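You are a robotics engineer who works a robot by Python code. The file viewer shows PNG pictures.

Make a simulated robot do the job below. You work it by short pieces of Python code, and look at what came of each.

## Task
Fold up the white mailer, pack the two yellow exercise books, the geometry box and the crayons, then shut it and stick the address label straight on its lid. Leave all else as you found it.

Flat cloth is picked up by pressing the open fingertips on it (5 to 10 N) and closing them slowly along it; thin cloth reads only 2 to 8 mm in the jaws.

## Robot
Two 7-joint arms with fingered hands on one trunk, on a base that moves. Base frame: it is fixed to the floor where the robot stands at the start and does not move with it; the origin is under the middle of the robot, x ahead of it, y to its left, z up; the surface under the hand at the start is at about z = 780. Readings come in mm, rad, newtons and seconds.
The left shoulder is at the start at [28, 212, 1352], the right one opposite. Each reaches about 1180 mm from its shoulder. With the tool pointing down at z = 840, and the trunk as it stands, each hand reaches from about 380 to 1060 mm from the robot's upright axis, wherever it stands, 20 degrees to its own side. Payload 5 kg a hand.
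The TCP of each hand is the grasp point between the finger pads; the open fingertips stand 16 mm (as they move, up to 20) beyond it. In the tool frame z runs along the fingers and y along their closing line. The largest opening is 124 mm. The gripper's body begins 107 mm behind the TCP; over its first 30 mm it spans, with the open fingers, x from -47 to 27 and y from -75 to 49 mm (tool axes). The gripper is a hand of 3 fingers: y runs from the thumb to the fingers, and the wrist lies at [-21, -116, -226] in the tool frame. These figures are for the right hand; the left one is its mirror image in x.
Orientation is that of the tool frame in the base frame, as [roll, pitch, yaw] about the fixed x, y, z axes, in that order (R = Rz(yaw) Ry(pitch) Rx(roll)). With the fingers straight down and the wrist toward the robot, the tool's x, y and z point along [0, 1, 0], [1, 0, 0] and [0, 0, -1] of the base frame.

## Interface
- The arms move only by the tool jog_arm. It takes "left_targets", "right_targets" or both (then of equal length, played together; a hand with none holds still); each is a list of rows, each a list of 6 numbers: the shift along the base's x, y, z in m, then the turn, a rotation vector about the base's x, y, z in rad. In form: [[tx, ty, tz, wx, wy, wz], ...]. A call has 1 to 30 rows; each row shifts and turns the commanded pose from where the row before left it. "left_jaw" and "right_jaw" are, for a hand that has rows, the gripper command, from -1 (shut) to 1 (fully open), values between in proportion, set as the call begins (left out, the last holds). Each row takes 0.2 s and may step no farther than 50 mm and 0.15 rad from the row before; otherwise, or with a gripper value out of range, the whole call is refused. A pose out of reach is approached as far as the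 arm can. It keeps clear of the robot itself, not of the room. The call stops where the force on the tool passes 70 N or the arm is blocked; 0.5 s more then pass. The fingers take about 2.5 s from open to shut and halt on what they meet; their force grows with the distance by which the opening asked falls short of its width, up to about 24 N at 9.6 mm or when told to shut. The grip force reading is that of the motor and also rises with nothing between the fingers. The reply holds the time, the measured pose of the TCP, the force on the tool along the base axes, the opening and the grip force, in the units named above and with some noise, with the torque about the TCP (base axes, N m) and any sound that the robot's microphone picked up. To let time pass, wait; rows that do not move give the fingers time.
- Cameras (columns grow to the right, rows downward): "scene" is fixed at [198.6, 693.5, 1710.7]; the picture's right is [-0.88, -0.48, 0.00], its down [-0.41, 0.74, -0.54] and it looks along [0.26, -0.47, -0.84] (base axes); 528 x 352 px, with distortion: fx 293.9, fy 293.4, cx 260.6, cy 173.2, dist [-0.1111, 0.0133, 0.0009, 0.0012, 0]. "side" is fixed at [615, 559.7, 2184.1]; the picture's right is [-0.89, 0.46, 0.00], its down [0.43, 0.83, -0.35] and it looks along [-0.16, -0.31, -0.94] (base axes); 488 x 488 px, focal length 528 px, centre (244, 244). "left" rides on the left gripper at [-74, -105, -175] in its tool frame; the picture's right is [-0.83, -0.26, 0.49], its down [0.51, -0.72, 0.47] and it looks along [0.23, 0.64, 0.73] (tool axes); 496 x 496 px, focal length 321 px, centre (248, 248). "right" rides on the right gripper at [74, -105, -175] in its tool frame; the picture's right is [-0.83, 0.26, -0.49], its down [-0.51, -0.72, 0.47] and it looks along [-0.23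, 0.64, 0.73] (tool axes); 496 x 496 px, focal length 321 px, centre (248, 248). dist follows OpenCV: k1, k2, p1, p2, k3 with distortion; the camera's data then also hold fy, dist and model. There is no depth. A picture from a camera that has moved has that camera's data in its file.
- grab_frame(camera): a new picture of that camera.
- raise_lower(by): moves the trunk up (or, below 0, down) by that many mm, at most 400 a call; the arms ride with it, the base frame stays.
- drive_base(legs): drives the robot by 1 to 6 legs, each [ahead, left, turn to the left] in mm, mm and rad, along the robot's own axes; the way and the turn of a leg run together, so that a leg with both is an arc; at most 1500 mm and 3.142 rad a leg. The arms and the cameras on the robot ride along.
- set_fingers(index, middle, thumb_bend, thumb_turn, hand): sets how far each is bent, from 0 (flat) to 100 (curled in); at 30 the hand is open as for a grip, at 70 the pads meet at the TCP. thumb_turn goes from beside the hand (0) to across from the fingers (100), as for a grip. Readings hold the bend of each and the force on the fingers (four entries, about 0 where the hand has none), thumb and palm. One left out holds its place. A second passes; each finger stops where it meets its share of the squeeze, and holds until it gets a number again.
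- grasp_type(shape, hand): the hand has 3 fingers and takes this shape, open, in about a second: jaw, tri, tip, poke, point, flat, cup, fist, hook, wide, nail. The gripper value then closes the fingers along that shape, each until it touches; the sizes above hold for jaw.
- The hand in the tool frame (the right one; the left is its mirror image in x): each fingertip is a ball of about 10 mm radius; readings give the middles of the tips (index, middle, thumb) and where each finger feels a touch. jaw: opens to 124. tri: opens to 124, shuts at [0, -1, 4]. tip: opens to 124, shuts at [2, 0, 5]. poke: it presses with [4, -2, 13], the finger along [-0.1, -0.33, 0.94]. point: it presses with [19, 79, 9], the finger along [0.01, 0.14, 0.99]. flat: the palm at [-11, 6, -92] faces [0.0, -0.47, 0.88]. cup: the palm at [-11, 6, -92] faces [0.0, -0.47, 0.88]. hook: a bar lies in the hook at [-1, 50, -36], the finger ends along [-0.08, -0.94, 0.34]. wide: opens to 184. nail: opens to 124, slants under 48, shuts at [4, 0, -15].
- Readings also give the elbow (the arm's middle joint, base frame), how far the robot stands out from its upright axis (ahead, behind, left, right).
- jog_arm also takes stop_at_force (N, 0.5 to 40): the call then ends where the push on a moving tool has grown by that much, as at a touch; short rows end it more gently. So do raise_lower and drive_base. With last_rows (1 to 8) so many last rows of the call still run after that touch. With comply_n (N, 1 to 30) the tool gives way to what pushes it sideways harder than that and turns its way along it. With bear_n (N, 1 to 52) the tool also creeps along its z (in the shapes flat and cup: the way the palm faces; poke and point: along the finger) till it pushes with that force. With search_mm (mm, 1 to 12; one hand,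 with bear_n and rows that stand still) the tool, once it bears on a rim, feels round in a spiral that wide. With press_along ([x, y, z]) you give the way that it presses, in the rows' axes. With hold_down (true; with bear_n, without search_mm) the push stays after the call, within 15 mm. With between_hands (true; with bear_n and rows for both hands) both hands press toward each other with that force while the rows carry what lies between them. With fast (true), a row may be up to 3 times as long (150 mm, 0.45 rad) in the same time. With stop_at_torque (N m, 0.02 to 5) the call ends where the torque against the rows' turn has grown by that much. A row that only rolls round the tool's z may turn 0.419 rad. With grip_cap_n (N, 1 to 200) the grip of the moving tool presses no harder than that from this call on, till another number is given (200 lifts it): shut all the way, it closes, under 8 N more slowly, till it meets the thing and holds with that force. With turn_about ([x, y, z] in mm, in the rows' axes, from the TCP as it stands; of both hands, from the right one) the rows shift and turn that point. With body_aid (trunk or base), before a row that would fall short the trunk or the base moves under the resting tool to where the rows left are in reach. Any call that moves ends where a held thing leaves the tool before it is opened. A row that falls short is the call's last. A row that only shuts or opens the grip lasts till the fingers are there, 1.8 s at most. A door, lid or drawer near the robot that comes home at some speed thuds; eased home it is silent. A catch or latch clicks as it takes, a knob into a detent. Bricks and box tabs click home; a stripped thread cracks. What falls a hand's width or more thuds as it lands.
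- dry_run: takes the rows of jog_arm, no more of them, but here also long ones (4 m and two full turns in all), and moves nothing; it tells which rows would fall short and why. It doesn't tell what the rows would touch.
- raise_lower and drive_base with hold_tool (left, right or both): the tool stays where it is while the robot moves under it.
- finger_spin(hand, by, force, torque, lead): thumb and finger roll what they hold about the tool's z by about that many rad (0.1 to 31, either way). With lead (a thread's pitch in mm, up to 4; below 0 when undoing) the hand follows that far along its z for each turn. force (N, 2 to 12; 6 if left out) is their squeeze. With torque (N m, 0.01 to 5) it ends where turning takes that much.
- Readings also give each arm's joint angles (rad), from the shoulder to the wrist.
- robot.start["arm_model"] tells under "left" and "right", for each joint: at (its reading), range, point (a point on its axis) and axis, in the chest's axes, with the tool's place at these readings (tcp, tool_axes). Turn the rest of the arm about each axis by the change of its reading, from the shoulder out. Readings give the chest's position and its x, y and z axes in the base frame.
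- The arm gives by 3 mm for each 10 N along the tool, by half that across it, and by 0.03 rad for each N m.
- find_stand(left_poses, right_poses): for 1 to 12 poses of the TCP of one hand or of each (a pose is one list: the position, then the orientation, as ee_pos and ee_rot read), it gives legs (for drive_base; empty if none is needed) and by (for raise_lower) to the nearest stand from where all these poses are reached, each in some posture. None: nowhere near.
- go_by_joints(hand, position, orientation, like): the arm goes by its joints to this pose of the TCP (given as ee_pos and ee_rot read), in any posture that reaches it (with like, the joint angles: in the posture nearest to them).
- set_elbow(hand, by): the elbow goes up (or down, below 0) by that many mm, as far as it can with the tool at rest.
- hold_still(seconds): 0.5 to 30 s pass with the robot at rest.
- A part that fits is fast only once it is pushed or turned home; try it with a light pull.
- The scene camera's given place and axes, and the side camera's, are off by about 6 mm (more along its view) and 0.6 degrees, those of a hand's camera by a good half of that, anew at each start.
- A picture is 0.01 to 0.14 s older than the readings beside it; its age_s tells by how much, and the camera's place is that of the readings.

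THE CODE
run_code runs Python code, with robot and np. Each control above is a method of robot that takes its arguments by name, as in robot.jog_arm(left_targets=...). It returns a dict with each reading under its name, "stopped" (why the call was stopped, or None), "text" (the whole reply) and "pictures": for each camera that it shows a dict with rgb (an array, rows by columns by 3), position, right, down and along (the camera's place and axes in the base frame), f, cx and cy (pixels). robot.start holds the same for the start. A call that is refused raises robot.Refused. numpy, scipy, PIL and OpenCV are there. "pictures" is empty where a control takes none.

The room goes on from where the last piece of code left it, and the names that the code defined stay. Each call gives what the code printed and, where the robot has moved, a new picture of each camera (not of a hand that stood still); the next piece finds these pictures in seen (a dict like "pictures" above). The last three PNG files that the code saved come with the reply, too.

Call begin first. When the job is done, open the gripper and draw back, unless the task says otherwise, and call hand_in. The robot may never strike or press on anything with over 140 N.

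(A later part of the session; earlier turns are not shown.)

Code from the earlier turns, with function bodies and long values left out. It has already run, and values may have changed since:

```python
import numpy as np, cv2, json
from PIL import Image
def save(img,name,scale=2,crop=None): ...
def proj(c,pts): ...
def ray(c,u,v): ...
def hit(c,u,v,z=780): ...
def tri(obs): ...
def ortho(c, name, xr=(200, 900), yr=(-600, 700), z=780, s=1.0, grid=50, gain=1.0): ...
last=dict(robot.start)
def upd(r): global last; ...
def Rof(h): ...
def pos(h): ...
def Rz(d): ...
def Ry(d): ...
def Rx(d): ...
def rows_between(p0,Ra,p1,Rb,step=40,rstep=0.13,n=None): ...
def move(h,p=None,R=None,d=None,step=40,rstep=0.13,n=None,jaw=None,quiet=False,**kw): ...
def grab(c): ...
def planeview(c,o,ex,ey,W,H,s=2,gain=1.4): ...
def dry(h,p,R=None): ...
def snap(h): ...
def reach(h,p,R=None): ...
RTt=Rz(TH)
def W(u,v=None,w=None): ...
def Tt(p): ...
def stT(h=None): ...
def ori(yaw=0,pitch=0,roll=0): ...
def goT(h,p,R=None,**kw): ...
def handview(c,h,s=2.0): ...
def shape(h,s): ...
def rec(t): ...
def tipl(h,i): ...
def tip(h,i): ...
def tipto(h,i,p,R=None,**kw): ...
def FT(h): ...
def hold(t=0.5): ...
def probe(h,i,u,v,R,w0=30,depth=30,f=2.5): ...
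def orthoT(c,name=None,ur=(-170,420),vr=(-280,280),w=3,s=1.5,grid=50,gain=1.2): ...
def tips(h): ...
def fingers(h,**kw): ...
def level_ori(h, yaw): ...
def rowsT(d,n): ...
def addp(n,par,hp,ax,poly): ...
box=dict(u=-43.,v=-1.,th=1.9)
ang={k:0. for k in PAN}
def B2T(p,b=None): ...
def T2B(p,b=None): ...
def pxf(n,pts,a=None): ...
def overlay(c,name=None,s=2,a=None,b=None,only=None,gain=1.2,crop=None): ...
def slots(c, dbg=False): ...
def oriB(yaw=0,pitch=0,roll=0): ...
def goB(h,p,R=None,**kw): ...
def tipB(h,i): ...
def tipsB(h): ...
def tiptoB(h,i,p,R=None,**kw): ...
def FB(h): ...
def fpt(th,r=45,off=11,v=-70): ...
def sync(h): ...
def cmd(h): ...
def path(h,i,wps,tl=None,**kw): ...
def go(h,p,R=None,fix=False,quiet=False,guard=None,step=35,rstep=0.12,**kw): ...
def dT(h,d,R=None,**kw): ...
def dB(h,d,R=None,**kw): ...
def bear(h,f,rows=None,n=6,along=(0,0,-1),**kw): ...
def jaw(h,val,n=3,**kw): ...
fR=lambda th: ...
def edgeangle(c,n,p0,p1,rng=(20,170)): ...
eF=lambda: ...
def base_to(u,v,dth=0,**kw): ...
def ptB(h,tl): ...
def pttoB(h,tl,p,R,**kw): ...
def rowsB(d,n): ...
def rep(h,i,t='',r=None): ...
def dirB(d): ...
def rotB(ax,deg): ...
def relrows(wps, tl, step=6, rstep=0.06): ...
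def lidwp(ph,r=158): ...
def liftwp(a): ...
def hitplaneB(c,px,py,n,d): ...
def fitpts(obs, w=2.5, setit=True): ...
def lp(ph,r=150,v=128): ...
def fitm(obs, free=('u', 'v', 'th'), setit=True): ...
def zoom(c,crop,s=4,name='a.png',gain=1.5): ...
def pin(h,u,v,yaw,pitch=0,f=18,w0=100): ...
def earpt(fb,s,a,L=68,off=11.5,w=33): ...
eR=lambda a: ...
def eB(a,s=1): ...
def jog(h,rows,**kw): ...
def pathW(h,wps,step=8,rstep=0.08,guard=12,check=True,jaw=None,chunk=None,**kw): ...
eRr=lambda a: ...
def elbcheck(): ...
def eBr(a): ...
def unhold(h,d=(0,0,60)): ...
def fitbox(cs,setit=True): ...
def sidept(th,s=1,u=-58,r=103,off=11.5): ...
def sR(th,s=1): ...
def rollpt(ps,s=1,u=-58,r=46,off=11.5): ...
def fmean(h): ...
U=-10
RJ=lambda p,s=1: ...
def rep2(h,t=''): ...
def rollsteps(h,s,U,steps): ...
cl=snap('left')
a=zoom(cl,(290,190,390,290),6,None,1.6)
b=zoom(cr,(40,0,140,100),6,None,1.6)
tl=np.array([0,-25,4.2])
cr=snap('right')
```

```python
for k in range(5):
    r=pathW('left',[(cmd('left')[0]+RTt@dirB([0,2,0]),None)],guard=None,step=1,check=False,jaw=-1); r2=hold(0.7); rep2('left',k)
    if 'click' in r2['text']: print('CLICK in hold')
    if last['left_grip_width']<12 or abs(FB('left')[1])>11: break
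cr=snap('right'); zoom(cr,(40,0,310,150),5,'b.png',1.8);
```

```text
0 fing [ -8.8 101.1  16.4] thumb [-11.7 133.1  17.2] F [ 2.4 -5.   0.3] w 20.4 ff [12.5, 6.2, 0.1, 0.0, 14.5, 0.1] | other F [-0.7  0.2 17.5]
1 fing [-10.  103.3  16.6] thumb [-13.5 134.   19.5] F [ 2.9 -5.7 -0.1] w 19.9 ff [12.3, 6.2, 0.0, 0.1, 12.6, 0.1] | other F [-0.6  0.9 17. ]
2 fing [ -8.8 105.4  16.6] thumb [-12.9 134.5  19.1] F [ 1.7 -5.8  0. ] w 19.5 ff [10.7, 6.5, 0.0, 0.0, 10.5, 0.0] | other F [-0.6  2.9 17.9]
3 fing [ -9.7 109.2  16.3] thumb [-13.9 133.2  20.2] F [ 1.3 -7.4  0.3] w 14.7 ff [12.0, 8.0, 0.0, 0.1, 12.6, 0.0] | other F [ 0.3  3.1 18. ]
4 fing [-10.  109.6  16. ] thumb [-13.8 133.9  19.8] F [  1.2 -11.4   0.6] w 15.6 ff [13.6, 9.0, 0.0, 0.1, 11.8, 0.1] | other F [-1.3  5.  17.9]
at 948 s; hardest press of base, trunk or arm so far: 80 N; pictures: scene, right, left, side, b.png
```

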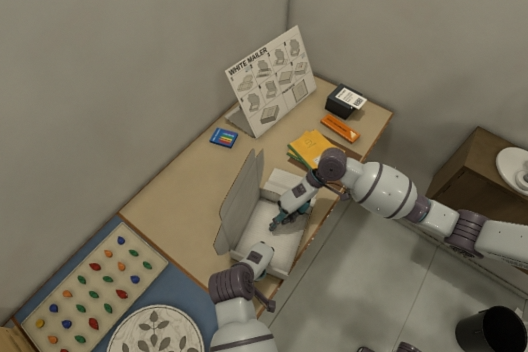

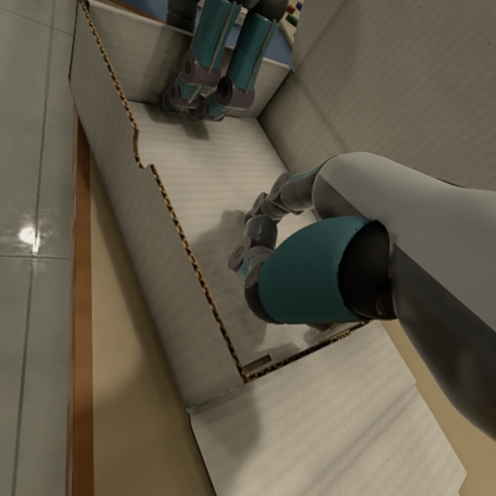

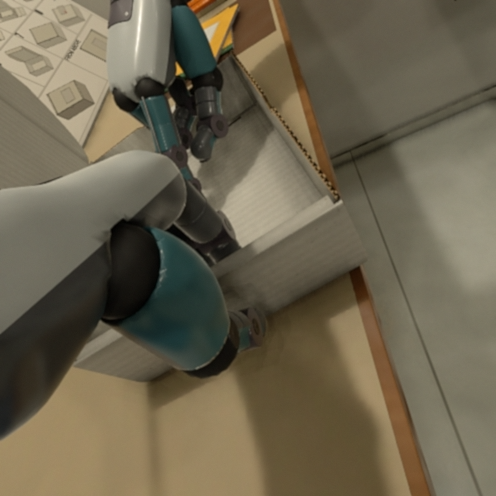

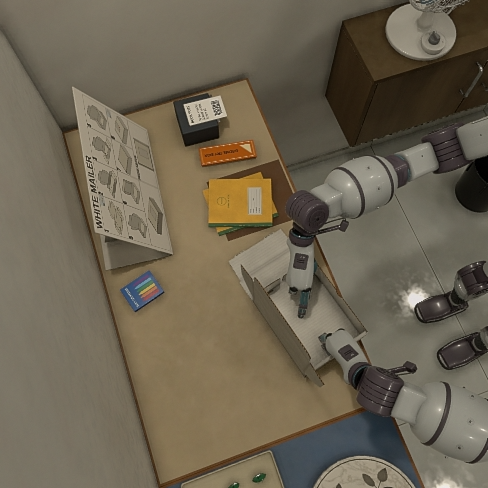

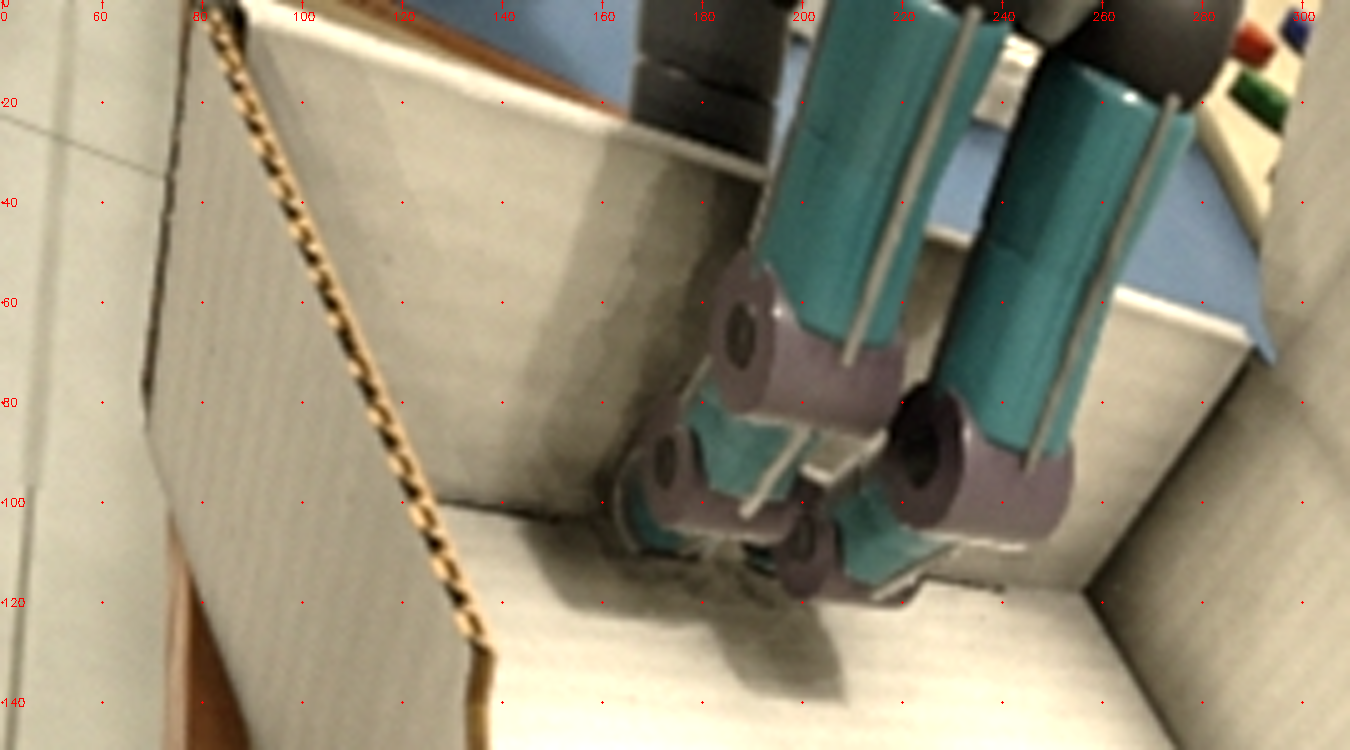

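```python
print([k for k in last if k not in robot.start])
SND=[]
_upd0=upd
def upd(r):
    for l in r.get('text','').split('\n'):
        if any(w in l.lower() for w in('sound','click','heard','thud','crack','microphone','snap')): print('>>>',l); SND.append((r.get('time'),l))
    return _upd0(r)
r=pathW('left',[(cmd('left')[0]+RTt@dirB([0,-5,0]),None)],guard=None,step=1,check=False); hold(0.5); rep2('left')
r=jaw('left',-0.4,8); rep2('left','open'); hold(1)
sync('left'); r=dB('left',[0,0,90],guard=4)
cr=snap('right'); cl=snap('left'); zoom(cr,(40,0,310,150),5,'b.png',1.8);
```

```text
["right joints allow a turn about the tool's z of", 'right hand out of reach, approached as far as the arm can', 'the right forearm leant on something, up to 56 N', 'stops so far', 'stopped in row 4 (right hand)', 'taken', "left joints allow a turn about the tool's z of", 'left_mean force', 'right_mean force', 'right_touch', 'stopped in row 12 (right hand)', 'stopped in row 13 (right hand)', 'left_touch', 'stopped in row 7 (left hand)', 'stopped in row 9 (left hand)', 'stopped in row 2 (left hand)', 'left_still pressing with', 'stopped in row 3 (left hand)', 'stopped in row 6 (right hand)', 'right_still pressing with', 'the right forearm leant on something, up to 78 N', 'hardest press of base, trunk or arm so far', 'stopped in row 2 (right hand)', 'the right forearm leant on something, up to 43 N', 'stopped in row 1 (right hand)', 'the right forearm leant on something, up to 40 N', 'the right forearm leant on something, up to 81 N', 'stopped in row 3 (right hand)', 'the right forearm leant on something, up to 57 N', 'stopped in row 10 (left hand)']
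 fing [ -9.9 109.3  15.8] thumb [-12.9 133.5  18.4] F [ 0.2 -2.   1. ] w 15.9 ff [10.1, 6.1, 0.0, 0.1, 14.4, 0.1] | other F [ 0.2  4.9 17.2]
>>> heard: click, click
SOUND ['heard: click, click']
open fing [-10.5  97.1  16.9] thumb [-13.4 154.2  18.5] F [ 0.3 -0.1  0.2] w 37.2 ff [0.1, 0.0, 0.0, 0.0, 0.1, 0.0] | other F [ 0.4  4.3 17.3]
left T [-81.1 104.3 112.7] z [-0. -0. -1.] y [ 0.22 -0.97  0.  ] F [-0.8 -0.1 -0.4] w 37.2 ff [0.0, 0.0, 0.1, 0.0, 0.0, 0.0] elb [-412.  514.  280.] q [ 0.94  0.48 -0.89  1.6   1.2  -1.21 -0.59] stop None
at 958 s; hardest press of base, trunk or arm so far: 80 N; pictures: scene, left, side, b.png
```

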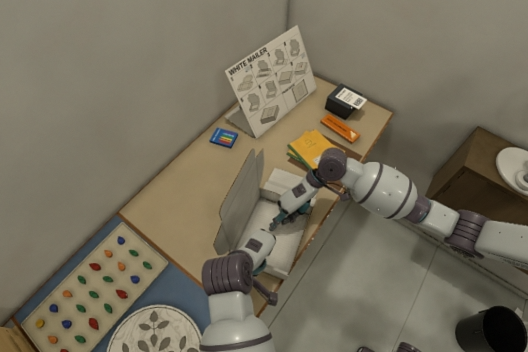

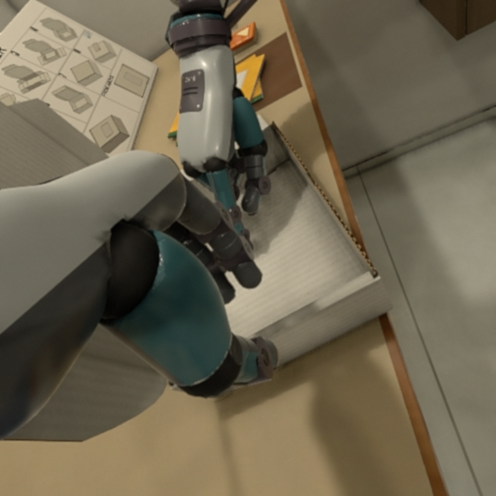

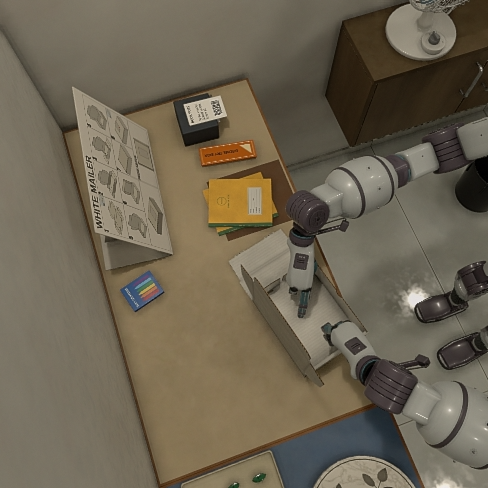

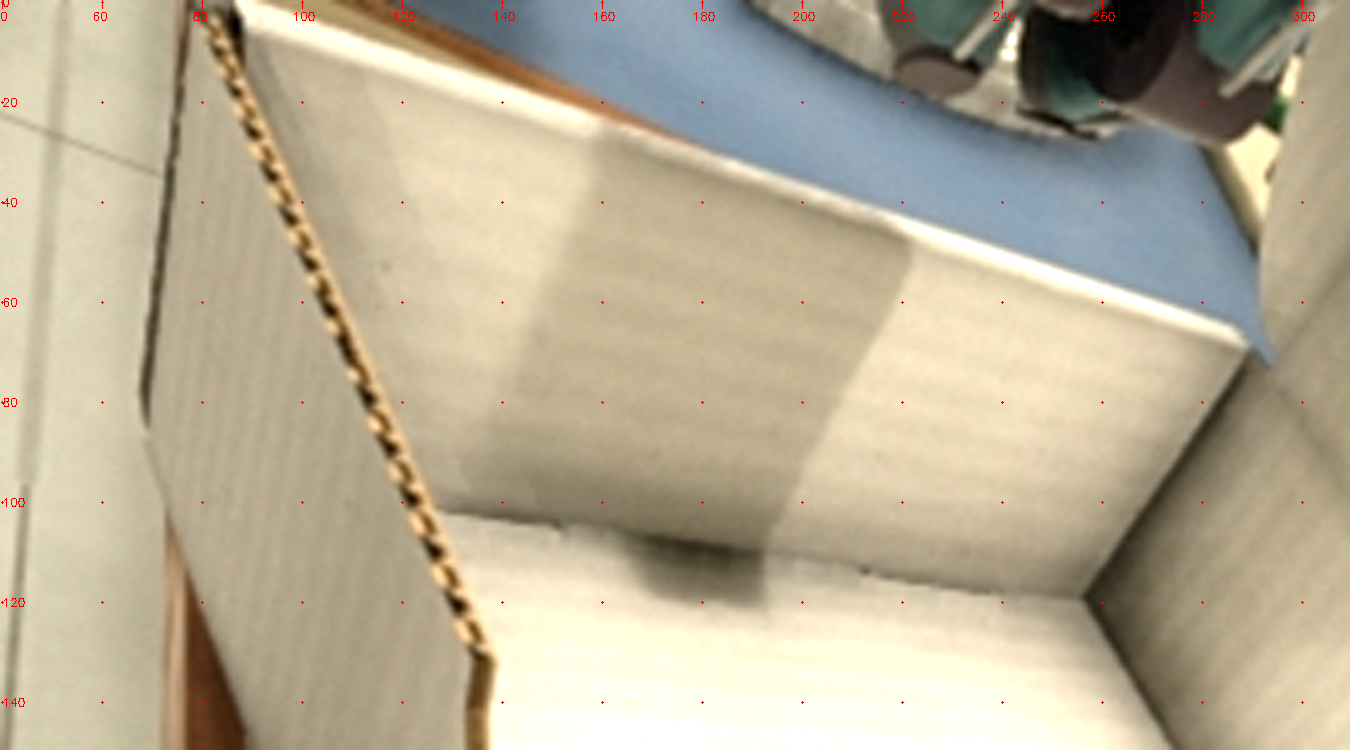

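```python
ang.update(oL=90,sL=90,iL=90,eFL=90,eBL=90,F=90,B=89)
unhold('right',(0,0,120))
r=tiptoB('right',0,[-120,-130,170],oriB(25,5),guard=4); assert not r['stopped']
sync('left')
r=goB('left',[0,119.5,100],oriB(-90,0),guard=4,fix=True)
r=goB('left',[0,119.5,42],oriB(-90,0),guard=3,step=8); assert not r['stopped']
r=jaw('left',-1,8); hold(0.5); rep2('left')
cr=snap('right'); cl=snap('left')
Image.fromarray(np.hstack([overlay(cl,s=1.5),overlay(cr,s=1.5)])).save('a.png')
```

```text
right T [-178.  -231.9  160.7] z [ 0.07  0.05 -1.  ] y [0.78 0.62 0.09] F [-0.1  0.1  0.3] w 119.0 ff [0.0, 0.1, 0.0, 0.0, 0.1, 0.1] elb [-667. -369.  184.] q [ 0.22  0.56  0.18  2.05  0.98 -1.44 -0.45] stop None
left T [-68.6 101.2  98.5] z [-0.01 -0.   -1.  ] y [ 0.22 -0.97 -0.  ] F [0.  0.4 0.3] w 37.2 ff [0.1, 0.0, 0.0, 0.1, 0.1, 0.0] elb [-413.  507.  278.] q [ 0.95  0.46 -0.9   1.55  1.21 -1.2  -0.62] stop None
left T [-68.5  99.7  41.2] z [-0.01 -0.   -1.  ] y [ 0.22 -0.97 -0.  ] F [-0.9  0.8 -0.4] w 37.2 ff [0.0, 0.0, 0.1, 0.0, 0.1, 0.0] elb [-420.  494.  257.] q [ 0.9   0.43 -0.91  1.47  1.19 -1.13 -0.7 ] stop None
 fing [  2.5 107.9  36.4] thumb [ -1.1 131.4  37.8] F [-0.4 -0.4  0.3] w 5.3 ff [14.8, 6.6, 0.1, 0.1, 21.5, 0.0] | other F [-0.3  0.5 -0.2]
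at 981 s; hardest press of base, trunk or arm so far: 80 N; pictures: scene, right, left, side, a.png
```

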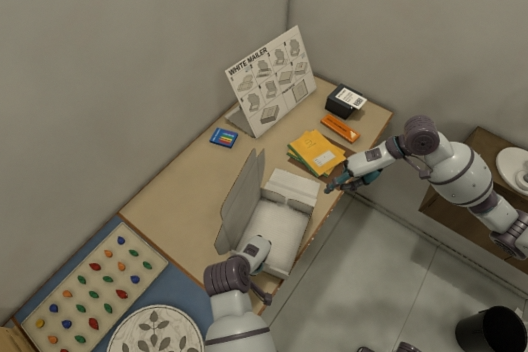

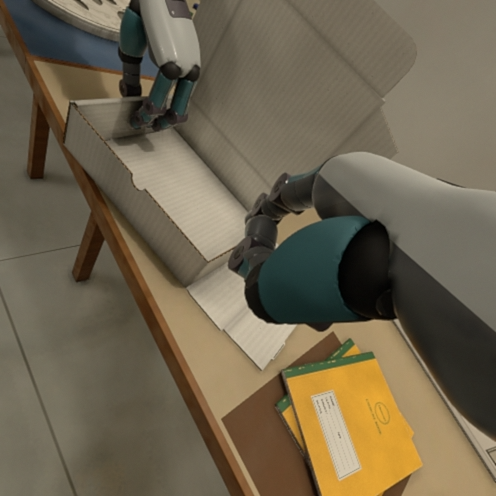

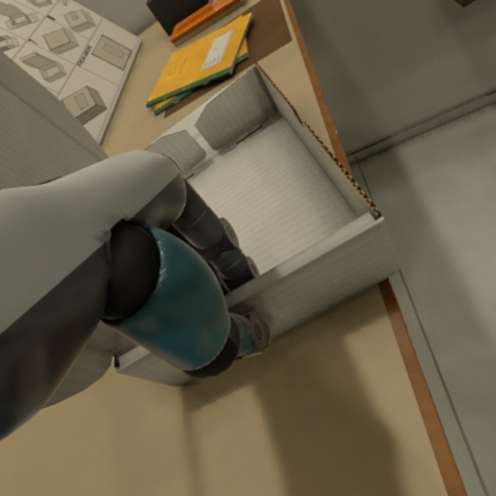

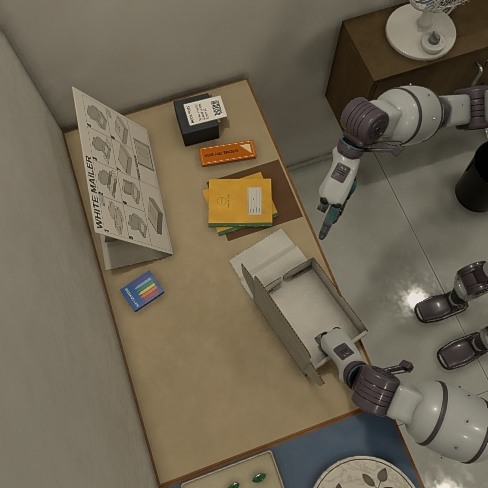

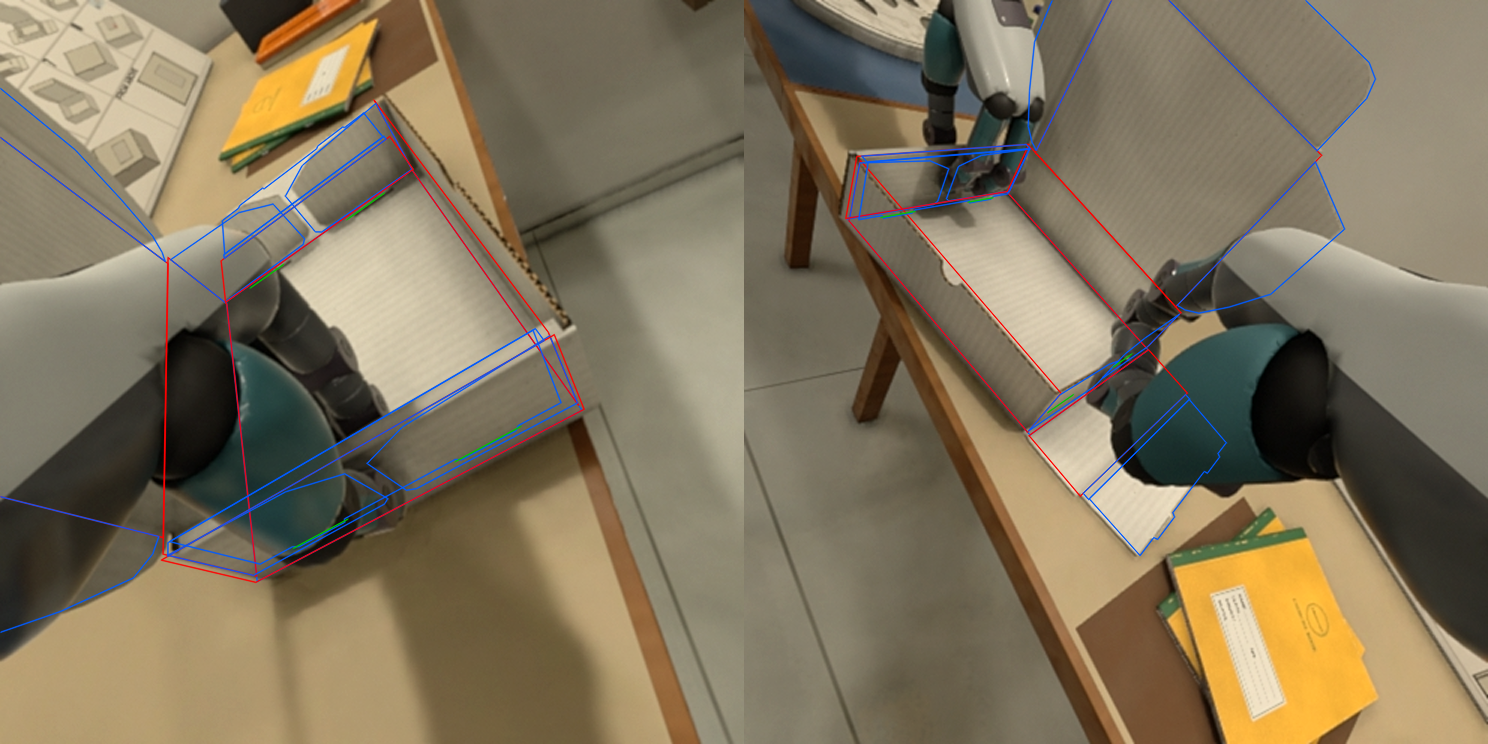

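```python
box.update(u=-43.5)
def carry(h,tgt,n=8,lift=0):
    # move the hand so that the gripped box goes to pose tgt
    p0,R0_=cmd(h); pb=T2B(Tt(p0)); b0=dict(box); wps=[]
    for k in range(1,n+1):
        f=k/n; b={q:b0[q]+(tgt[q]-b0[q])*(f if q!='v' else min(1,f*1.4)) for q in b0}
        wps.append((W(B2T(pb,b))+np.array([0,0,lift*(k<n)]),Rz(b['th']-b0['th'])@R0_))
    r=pathW(h,wps,guard=6); hold(0.5); box.update(tgt); stT(h); return r
r=carry('left',dict(u=-42,v=70,th=-13))
cr=snap('right'); cl=snap('left')
Image.fromarray(np.hstack([overlay(cl,s=1.5),overlay(cr,s=1.5)])).save('a.png')
```

```text
left T [-13.8 185.8  40.2] z [-0. -0. -1.] y [-0.22 -0.97  0.  ] F [ 0.4 -0.7  0.7] w 5.5 ff [15.1, 6.5, 0.1, 0.0, 21.6, 0.1] elb [-368.  475.  303.] q [ 1.05  0.39 -0.91  1.1   1.49 -1.39 -1.38] stop None
at 987 s; hardest press of base, trunk or arm so far: 80 N; pictures: scene, left, side, a.png
```

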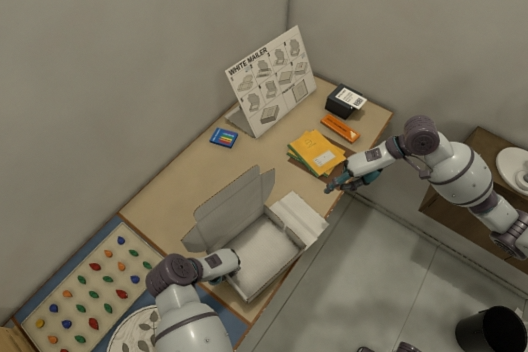

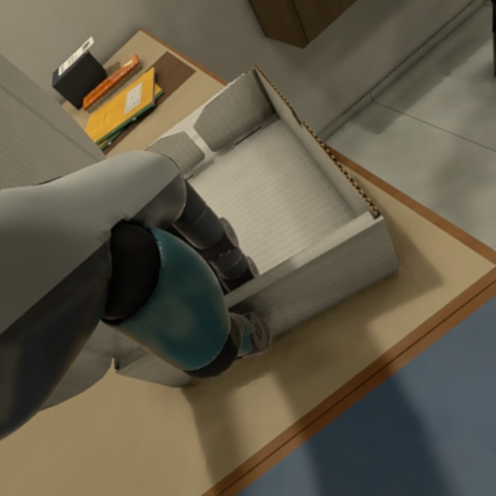

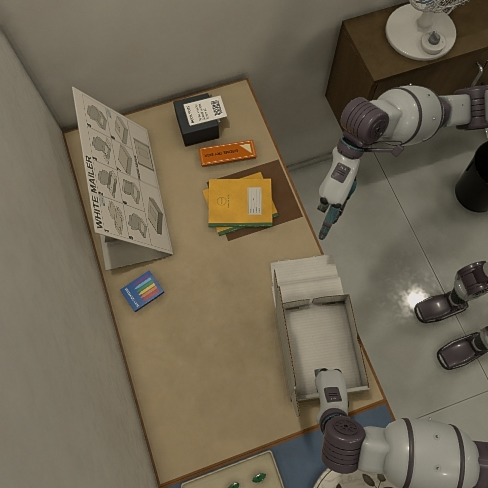

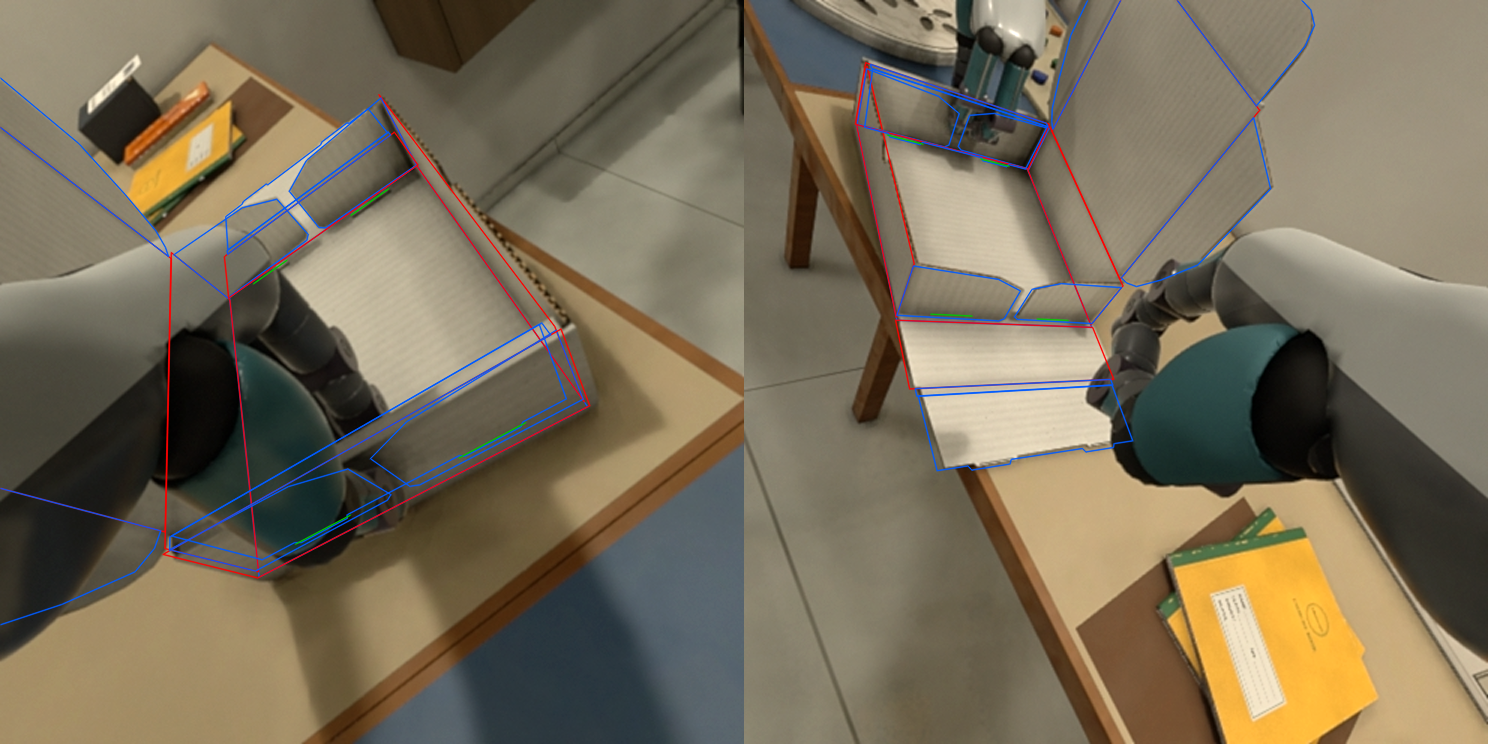

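```python
box.update(v=71)
r=jaw('left',-0.4,8); sync('left'); r=dB('left',[0,0,100],guard=4); assert not r['stopped']
r=goB('left',[-130,150,190],oriB(-40,0),guard=4); assert not r['stopped']
shape('left','point'); hold(2.5); sync('left')
pin('left',5,15,-45,f=18,w0=120)
sync('right'); r=goT('right',[-260,-170,90],ori(5,20),guard=5); assert not r['stopped']
shape('right','flat'); hold(2.5); sync('right')
cl=snap('left'); cr=snap('right'); fitbox([cl],False)
Image.fromarray(np.hstack([overlay(cl,s=1.5),overlay(cr,s=1.5)])).save('a.png')
```

```text
left T [-13.4 185.9 143. ] z [-0.01 -0.   -1.  ] y [-0.22 -0.97  0.  ] F [-0.2 -0.1  0. ] w 37.0 ff [0.0, 0.0, 0.0, 0.0, 0.0, 0.0] elb [-358.  500.  338.] q [ 1.12  0.44 -0.89  1.24  1.52 -1.48 -1.24] stop None
left T [-134.8  245.4  191.2] z [ 0.01  0.   -1.  ] y [ 0.6 -0.8  0. ] F [-0.4  0.  -0.5] w 37.0 ff [0.0, 0.0, 0.1, 0.1, 0.1, 0.0] elb [-504.  647.  319.] q [ 0.82  0.81 -0.74  1.99  1.09 -1.19 -0.1 ] stop None
pin [ 6.7 14.8  9.9] [-4.8  4.8 17.2] [-464.  533.  248.]
right T [-260.9 -171.    91.6] z [ 0.34  0.03 -0.94] y [0.94 0.08 0.34] F [-1.1  0.2  0.9] w 119.0 ff [0.0, 0.1, 0.0, 0.0, 0.0, 0.0] elb [-866. -192.  137.] q [-0.21  0.16  0.19  2.31  0.35 -0.95 -0.12] stop None
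too few [((50, -115.5), array([-17.8916673 , -53.51402991]))]
at 1031 s; hardest press of base, trunk or arm so far: 80 N; pictures: scene, right, left, side, a.png
```

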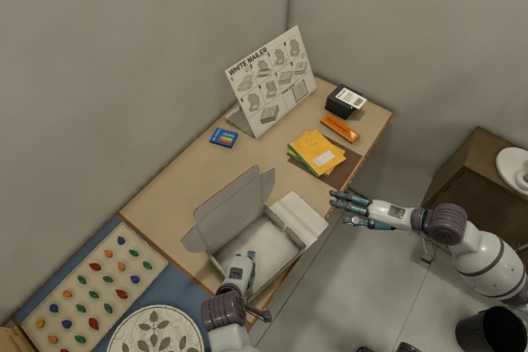

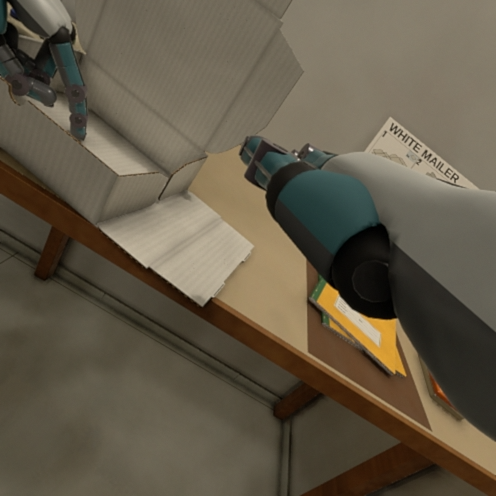

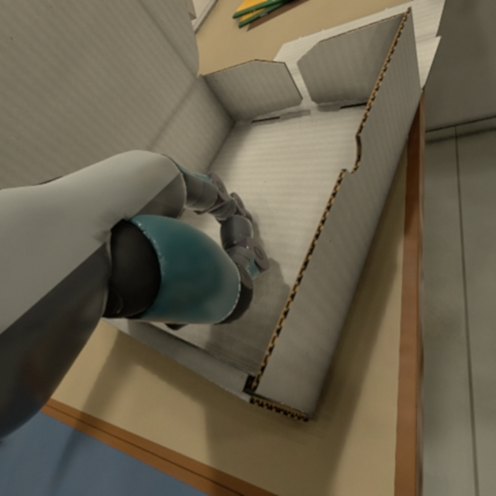

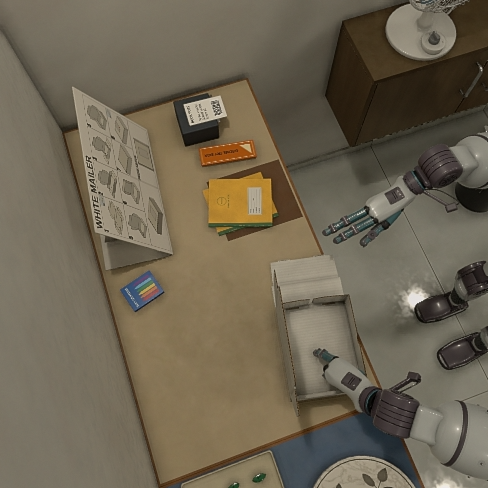

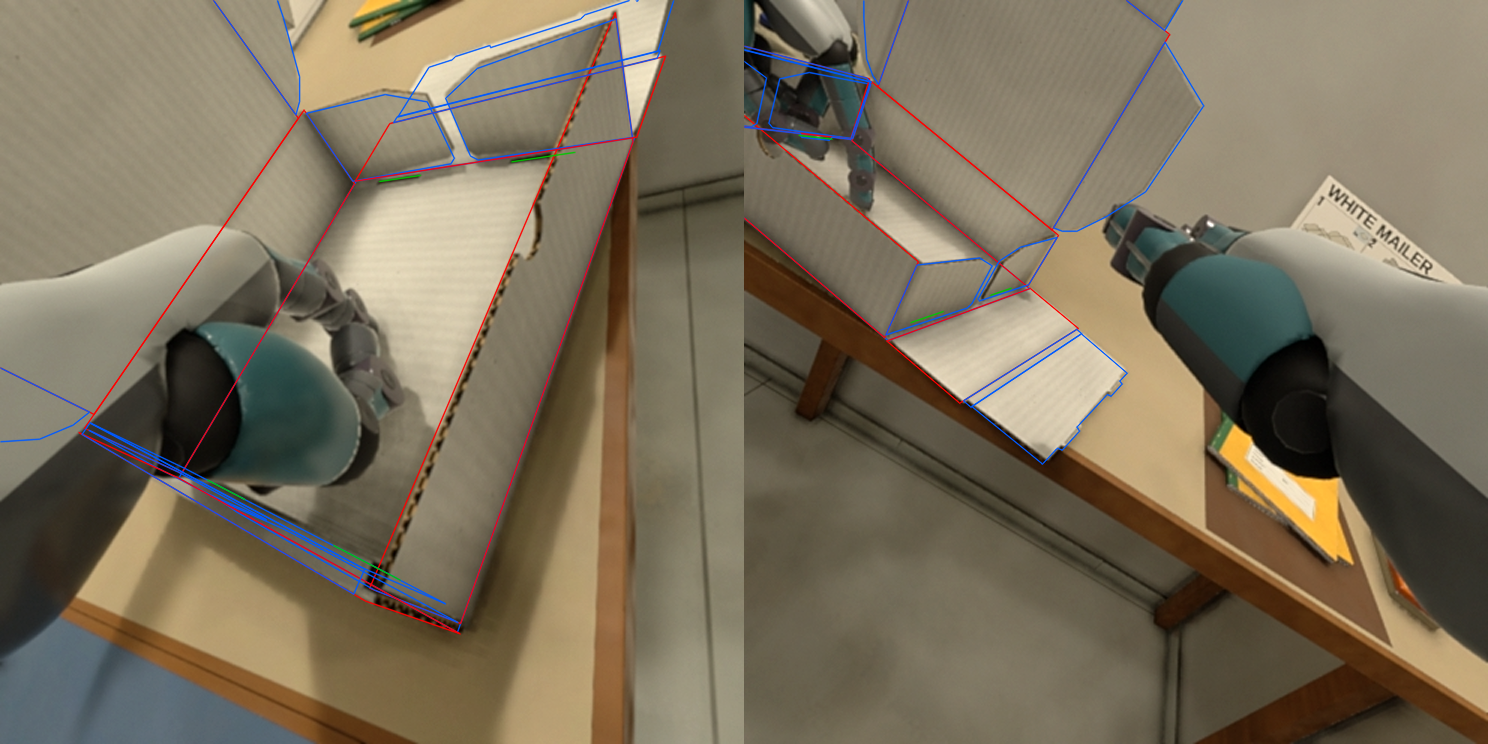

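```python
RS=rotB([1,0,0],-18)@oriB(8,41)
r=tiptoB('right',1,[-140,-240,40],RS,guard=4); assert not r['stopped']
r=tiptoB('right',1,[-125,-238,-16],RS,guard=4); assert not r['stopped']
r=tiptoB('right',1,[-100,-238,-16],RS,guard=4,fix=True); assert not r['stopped']
r=dT('right',[32,0,0],guard=2,step=3); print(tips('right'),r.get('right_touch'))
sync('right'); dT('right',[-2.5,0,0],quiet=True); print(tipsB('right'))
p=tipB('right',1)
for wv in (-8,2,12,22,28):
    r=path('right',1,[([p[0],-238+max(wv,0)*0.18,wv],RS)],guard=7,step=4); rep('right',1,wv)
    assert not r['stopped']
print(tipsB('right'))
```

```text
right T [-320.2 -141.1  -62.2] z [ 0.6  -0.29 -0.75] y [0.79 0.12 0.59] F [-0.4  0.7  0.7] w 119.0 ff [0.1, 0.0, 0.0, 0.0, 0.1, 0.0] elb [-947. -248.  184.] q [-0.41  0.31 -0.22  1.98 -1.39 -0.49  1.32] stop None
right T [-303.9 -143.1 -116.6] z [ 0.6  -0.29 -0.75] y [0.8  0.13 0.59] F [-0.3  0.1  0.7] w 119.0 ff [0.1, 0.0, 0.1, 0.0, 0.0, 0.0] elb [-916. -242.  167.] q [-0.33  0.3  -0.25  1.82 -1.56 -0.48  1.51] stop None
right T [-280.8 -147.7 -115.1] z [ 0.6  -0.29 -0.74] y [0.79 0.13 0.59] F [-0.1  0.1  0. ] w 119.0 ff [0.0, 0.1, 0.0, 0.0, 0.0, 0.0] elb [-899. -239.  161.] q [-0.29  0.29 -0.24  1.79 -1.52 -0.47  1.48] stop None
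STOP stopped in row 9 (right hand): the force on the tool changed by as much as was asked; the commanded pose now lies on the row's line, as far along as the tool got
right T [-259.1 -147.3 -114.5] z [ 0.6  -0.29 -0.74] y [0.79 0.13 0.6 ] F [0.  0.  0.3] w 119.0 ff [0.0, 0.5, 0.1, 0.0, 0.0, 0.1] elb [-879. -237.  151.] q [-0.25  0.28 -0.24  1.77 -1.48 -0.45  1.44] stop stopped in row 9 (right hand): the force on the tool changed by as much as was asked; the commanded pose now lies on the row's line, as far along as the tool got
[[-182.1 -109.   -27.3]
 [-170.8 -138.1  -13.9]
 [-235.5  -73.8  -45.4]] None
[[ -97.3 -207.6  -28.7]
 [ -78.4 -233.   -16.6]
 [-157.3 -185.3  -46.8]]
-8 pt [ -79.1 -238.8   -8.4] F [-0.3  0.8 -0.3] ff [0.1, 0.1, 0.0, 0.1, 0.0, 0.1] touch None | other F [-2.5  2.1 17.9]
2 pt [ -77.5 -236.1    2.8] F [-1.  -0.5 -0.5] ff [0.0, 0.7, 0.0, 0.0, 0.0, 0.0] touch [None, [-17.5, 131.8, -36.8], None] | other F [-1.7  1.5 17. ]
12 pt [ -76.4 -236.6    8.9] F [ 0.6  0.1 -0.9] ff [0.0, 1.0, 0.0, 0.0, 0.0, 0.0] touch [None, [-15.8, 131.5, -35.6], None] | other F [-2.   2.9 17.6]
22 pt [ -75.7 -233.7   22.3] F [ 0.1  0.6 -0.9] ff [0.0, 0.9, 0.0, 0.1, 0.0, 0.0] touch [None, [-15.5, 132.3, -37.6], None] | other F [-1.7  1.6 17.2]
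28 pt [ -76.6 -234.1   26. ] F [-0.4 -0.8 -1. ] ff [0.0, 1.4, 0.0, 0.0, 0.1, 0.2] touch [None, [-14.1, 132.0, -34.9], None] | other F [-2.1  2.6 16.5]
[[ -94.4 -208.1   12.9]
 [ -76.6 -234.1   26. ]
 [-154.6 -185.9   -4.8]]
at 1058 s; hardest press of base, trunk or arm so far: 80 N; pictures: scene, right, left, side
```

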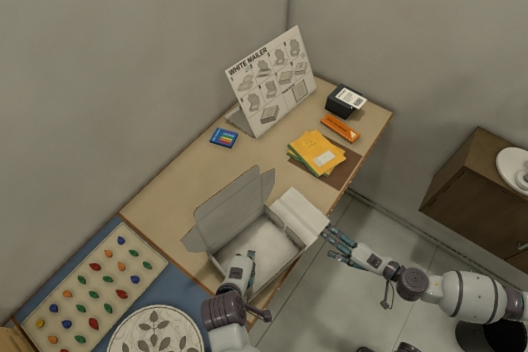

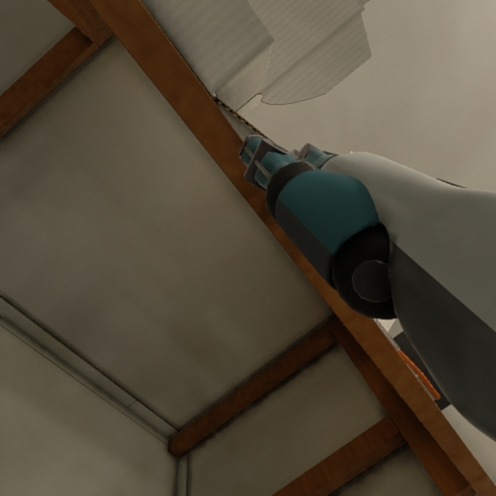

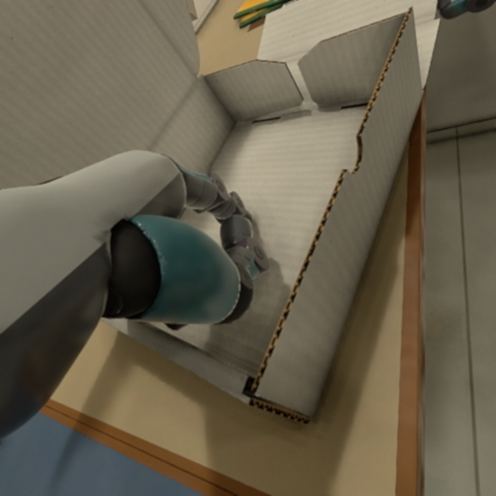

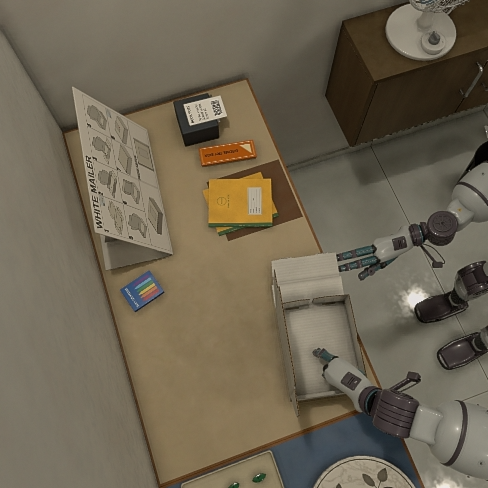

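```python
print(box,ang)
for c in ['side','right','left']:
    p=robot.grab_frame(camera=c)
    from PIL import Image
    Image.fromarray(p['pictures'][c]['rgb']).resize((900,900)).save(f'cur_{c}.png')
```

```text
{'u': -42, 'v': 71, 'th': -13} {'base': 0.0, 'F': 90, 'B': 89, 'lid': -1, 'tuck': 0.0, 'eFL': 90, 'eBL': 90, 'dL': 0.0, 'oL': 90, 'sL': 90, 'iL': 90, 'eFR': 89, 'eBR': 90, 'dR': 0.0, 'oR': 0.0, 'sR': 0.0, 'iR': 0.0}
at 1058 s; hardest press of base, trunk or arm so far: 80 N; pictures: cur_side.png, cur_right.png, cur_left.png
```

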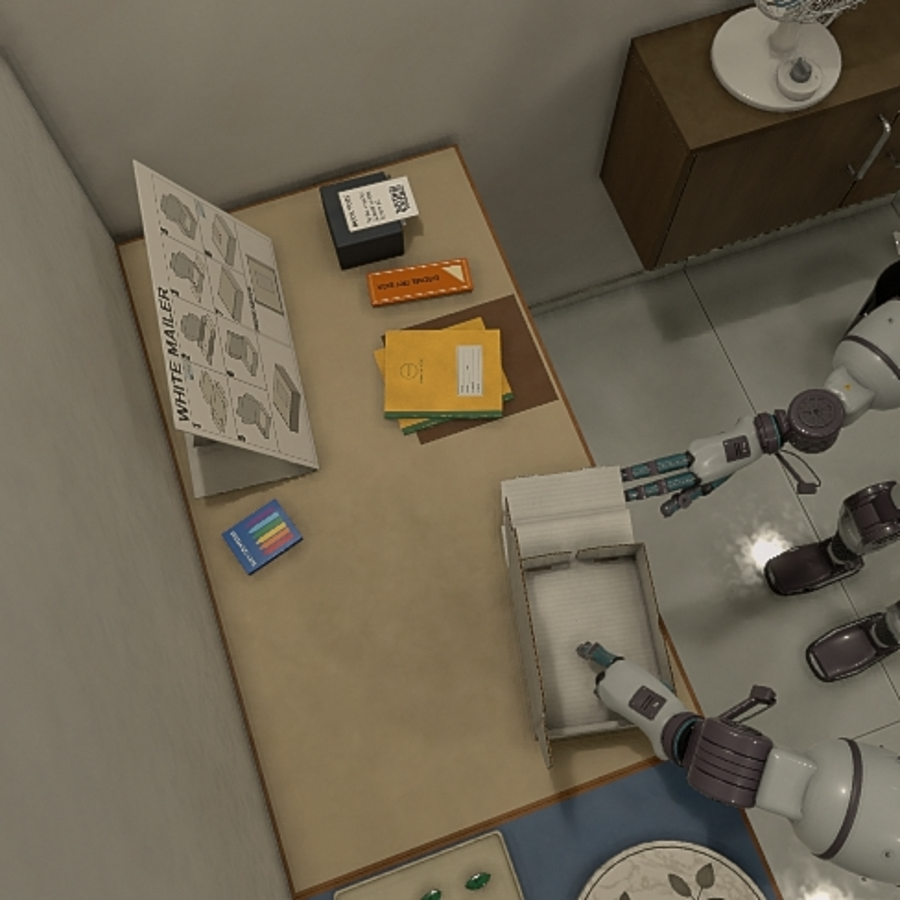

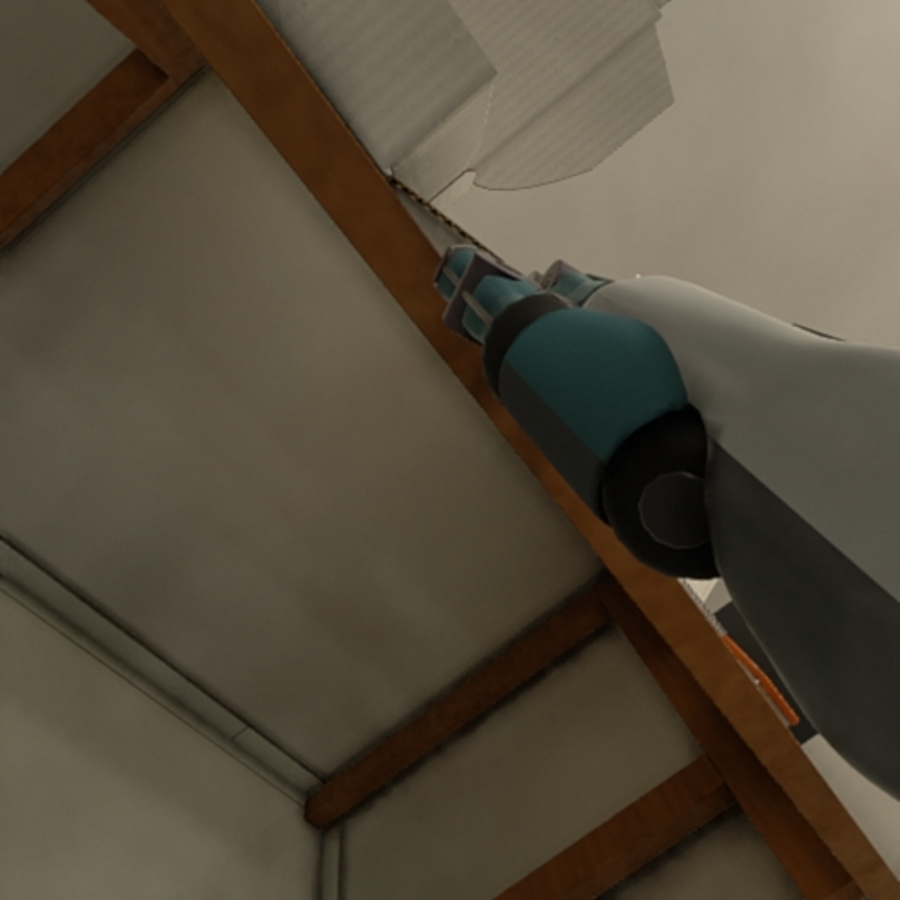

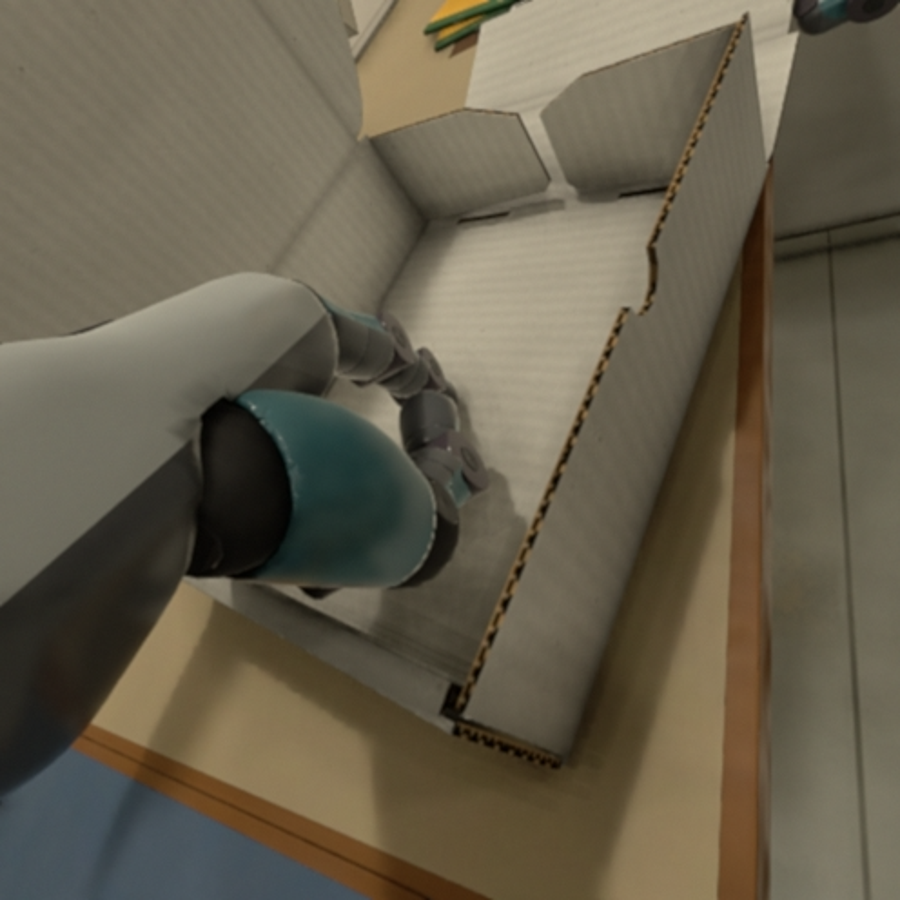

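```python
print(tipsB('right'), stT())
r=path('right',1,[([-77,-233,28],RS),([-40,-233,29],RS)],guard=6,step=4); assert not r['stopped']
rep('right',0)
for th in [22,35,50,65,80,92]:
    r=path('right',0,[(sidept(th,-1),sR(th,-1))],guard=8,step=5); print(th,end=' '); rep('right',0)
    assert not r['stopped']
hold(0.5); sync('right')
```

```text
left T [-56.6 157.6   5.9] z [ 0.02 -0.05 -1.  ] y [ 0.53 -0.85  0.05] F [-1.5  3.  16.5] w 119.1 ff [17.3, 0.1, 0.0, 0.0, 0.1, 0.0] elb [-464.  534.  248.] q [ 0.8   0.52 -0.88  1.51  1.06 -0.93 -0.42] stop None
right T [-258.8 -149.2  -73.2] z [ 0.6  -0.29 -0.75] y [0.8  0.13 0.59] F [-0.5 -0.7 -1. ] w 119.0 ff [0.0, 1.4, 0.0, 0.0, 0.1, 0.2] elb [-897. -248.  157.] q [-0.28  0.3  -0.22  1.89 -1.27 -0.47  1.21] stop None
[[ -94.4 -208.1   12.9]
 [ -76.6 -234.1   26. ]
 [-154.6 -185.9   -4.8]] None
 pt [ -59.7 -205.4   14. ] F [ 1.   1.  -1.9] ff [1.3, 0.1, 0.1, 0.0, 0.0, 0.1] touch [[18.8, 105.9, -57.7], None, None] | other F [-1.7  1.4 17.6]
22  pt [ -56.5 -225.7   24.8] F [ 0.7 -0.8 -1. ] ff [0.1, 1.0, 0.0, 0.1, 0.0, 0.0] touch [None, [-12.1, 123.8, -46.7], None] | other F [-0.5  1.9 17.7]
35  pt [ -58.1 -213.7   50.8] F [ 0.5 -1.1 -0.5] ff [1.9, 0.0, 0.0, 0.1, 0.1, 0.0] touch [[21.6, 119.6, -34.7], None, None] | other F [-1.2  1.6 18. ]
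50  pt [ -56.7 -194.8   74.4] F [-0.5 -2.1  0.4] ff [1.6, 0.0, 0.0, 0.1, 0.1, 0.0] touch [[21.7, 122.8, -36.9], None, None] | other F [-2.2  2.1 16.9]
65  pt [ -59.  -175.    92.2] F [ 0.9 -1.6 -0.8] ff [1.2, 0.1, 0.0, 0.0, 0.0, 0.0] touch [[22.5, 124.2, -38.3], None, None] | other F [-2.4  1.9 17.2]
80  pt [ -57.9 -152.8  101.6] F [-0.3 -1.6  0. ] ff [1.2, 0.0, 0.1, 0.0, 0.0, 0.0] touch [[25.8, 106.3, -46.5], None, None] | other F [-1.5  0.9 18.2]
92  pt [ -56.3 -130.   103.7] F [-1.1 -1.7 -1.1] ff [1.1, 0.1, 0.0, 0.0, 0.0, 0.1] touch [[24.9, 119.7, -28.9], None, None] | other F [-1.1  1.8 18.9]
at 1072 s; hardest press of base, trunk or arm so far: 80 N; pictures: scene, right, side
```

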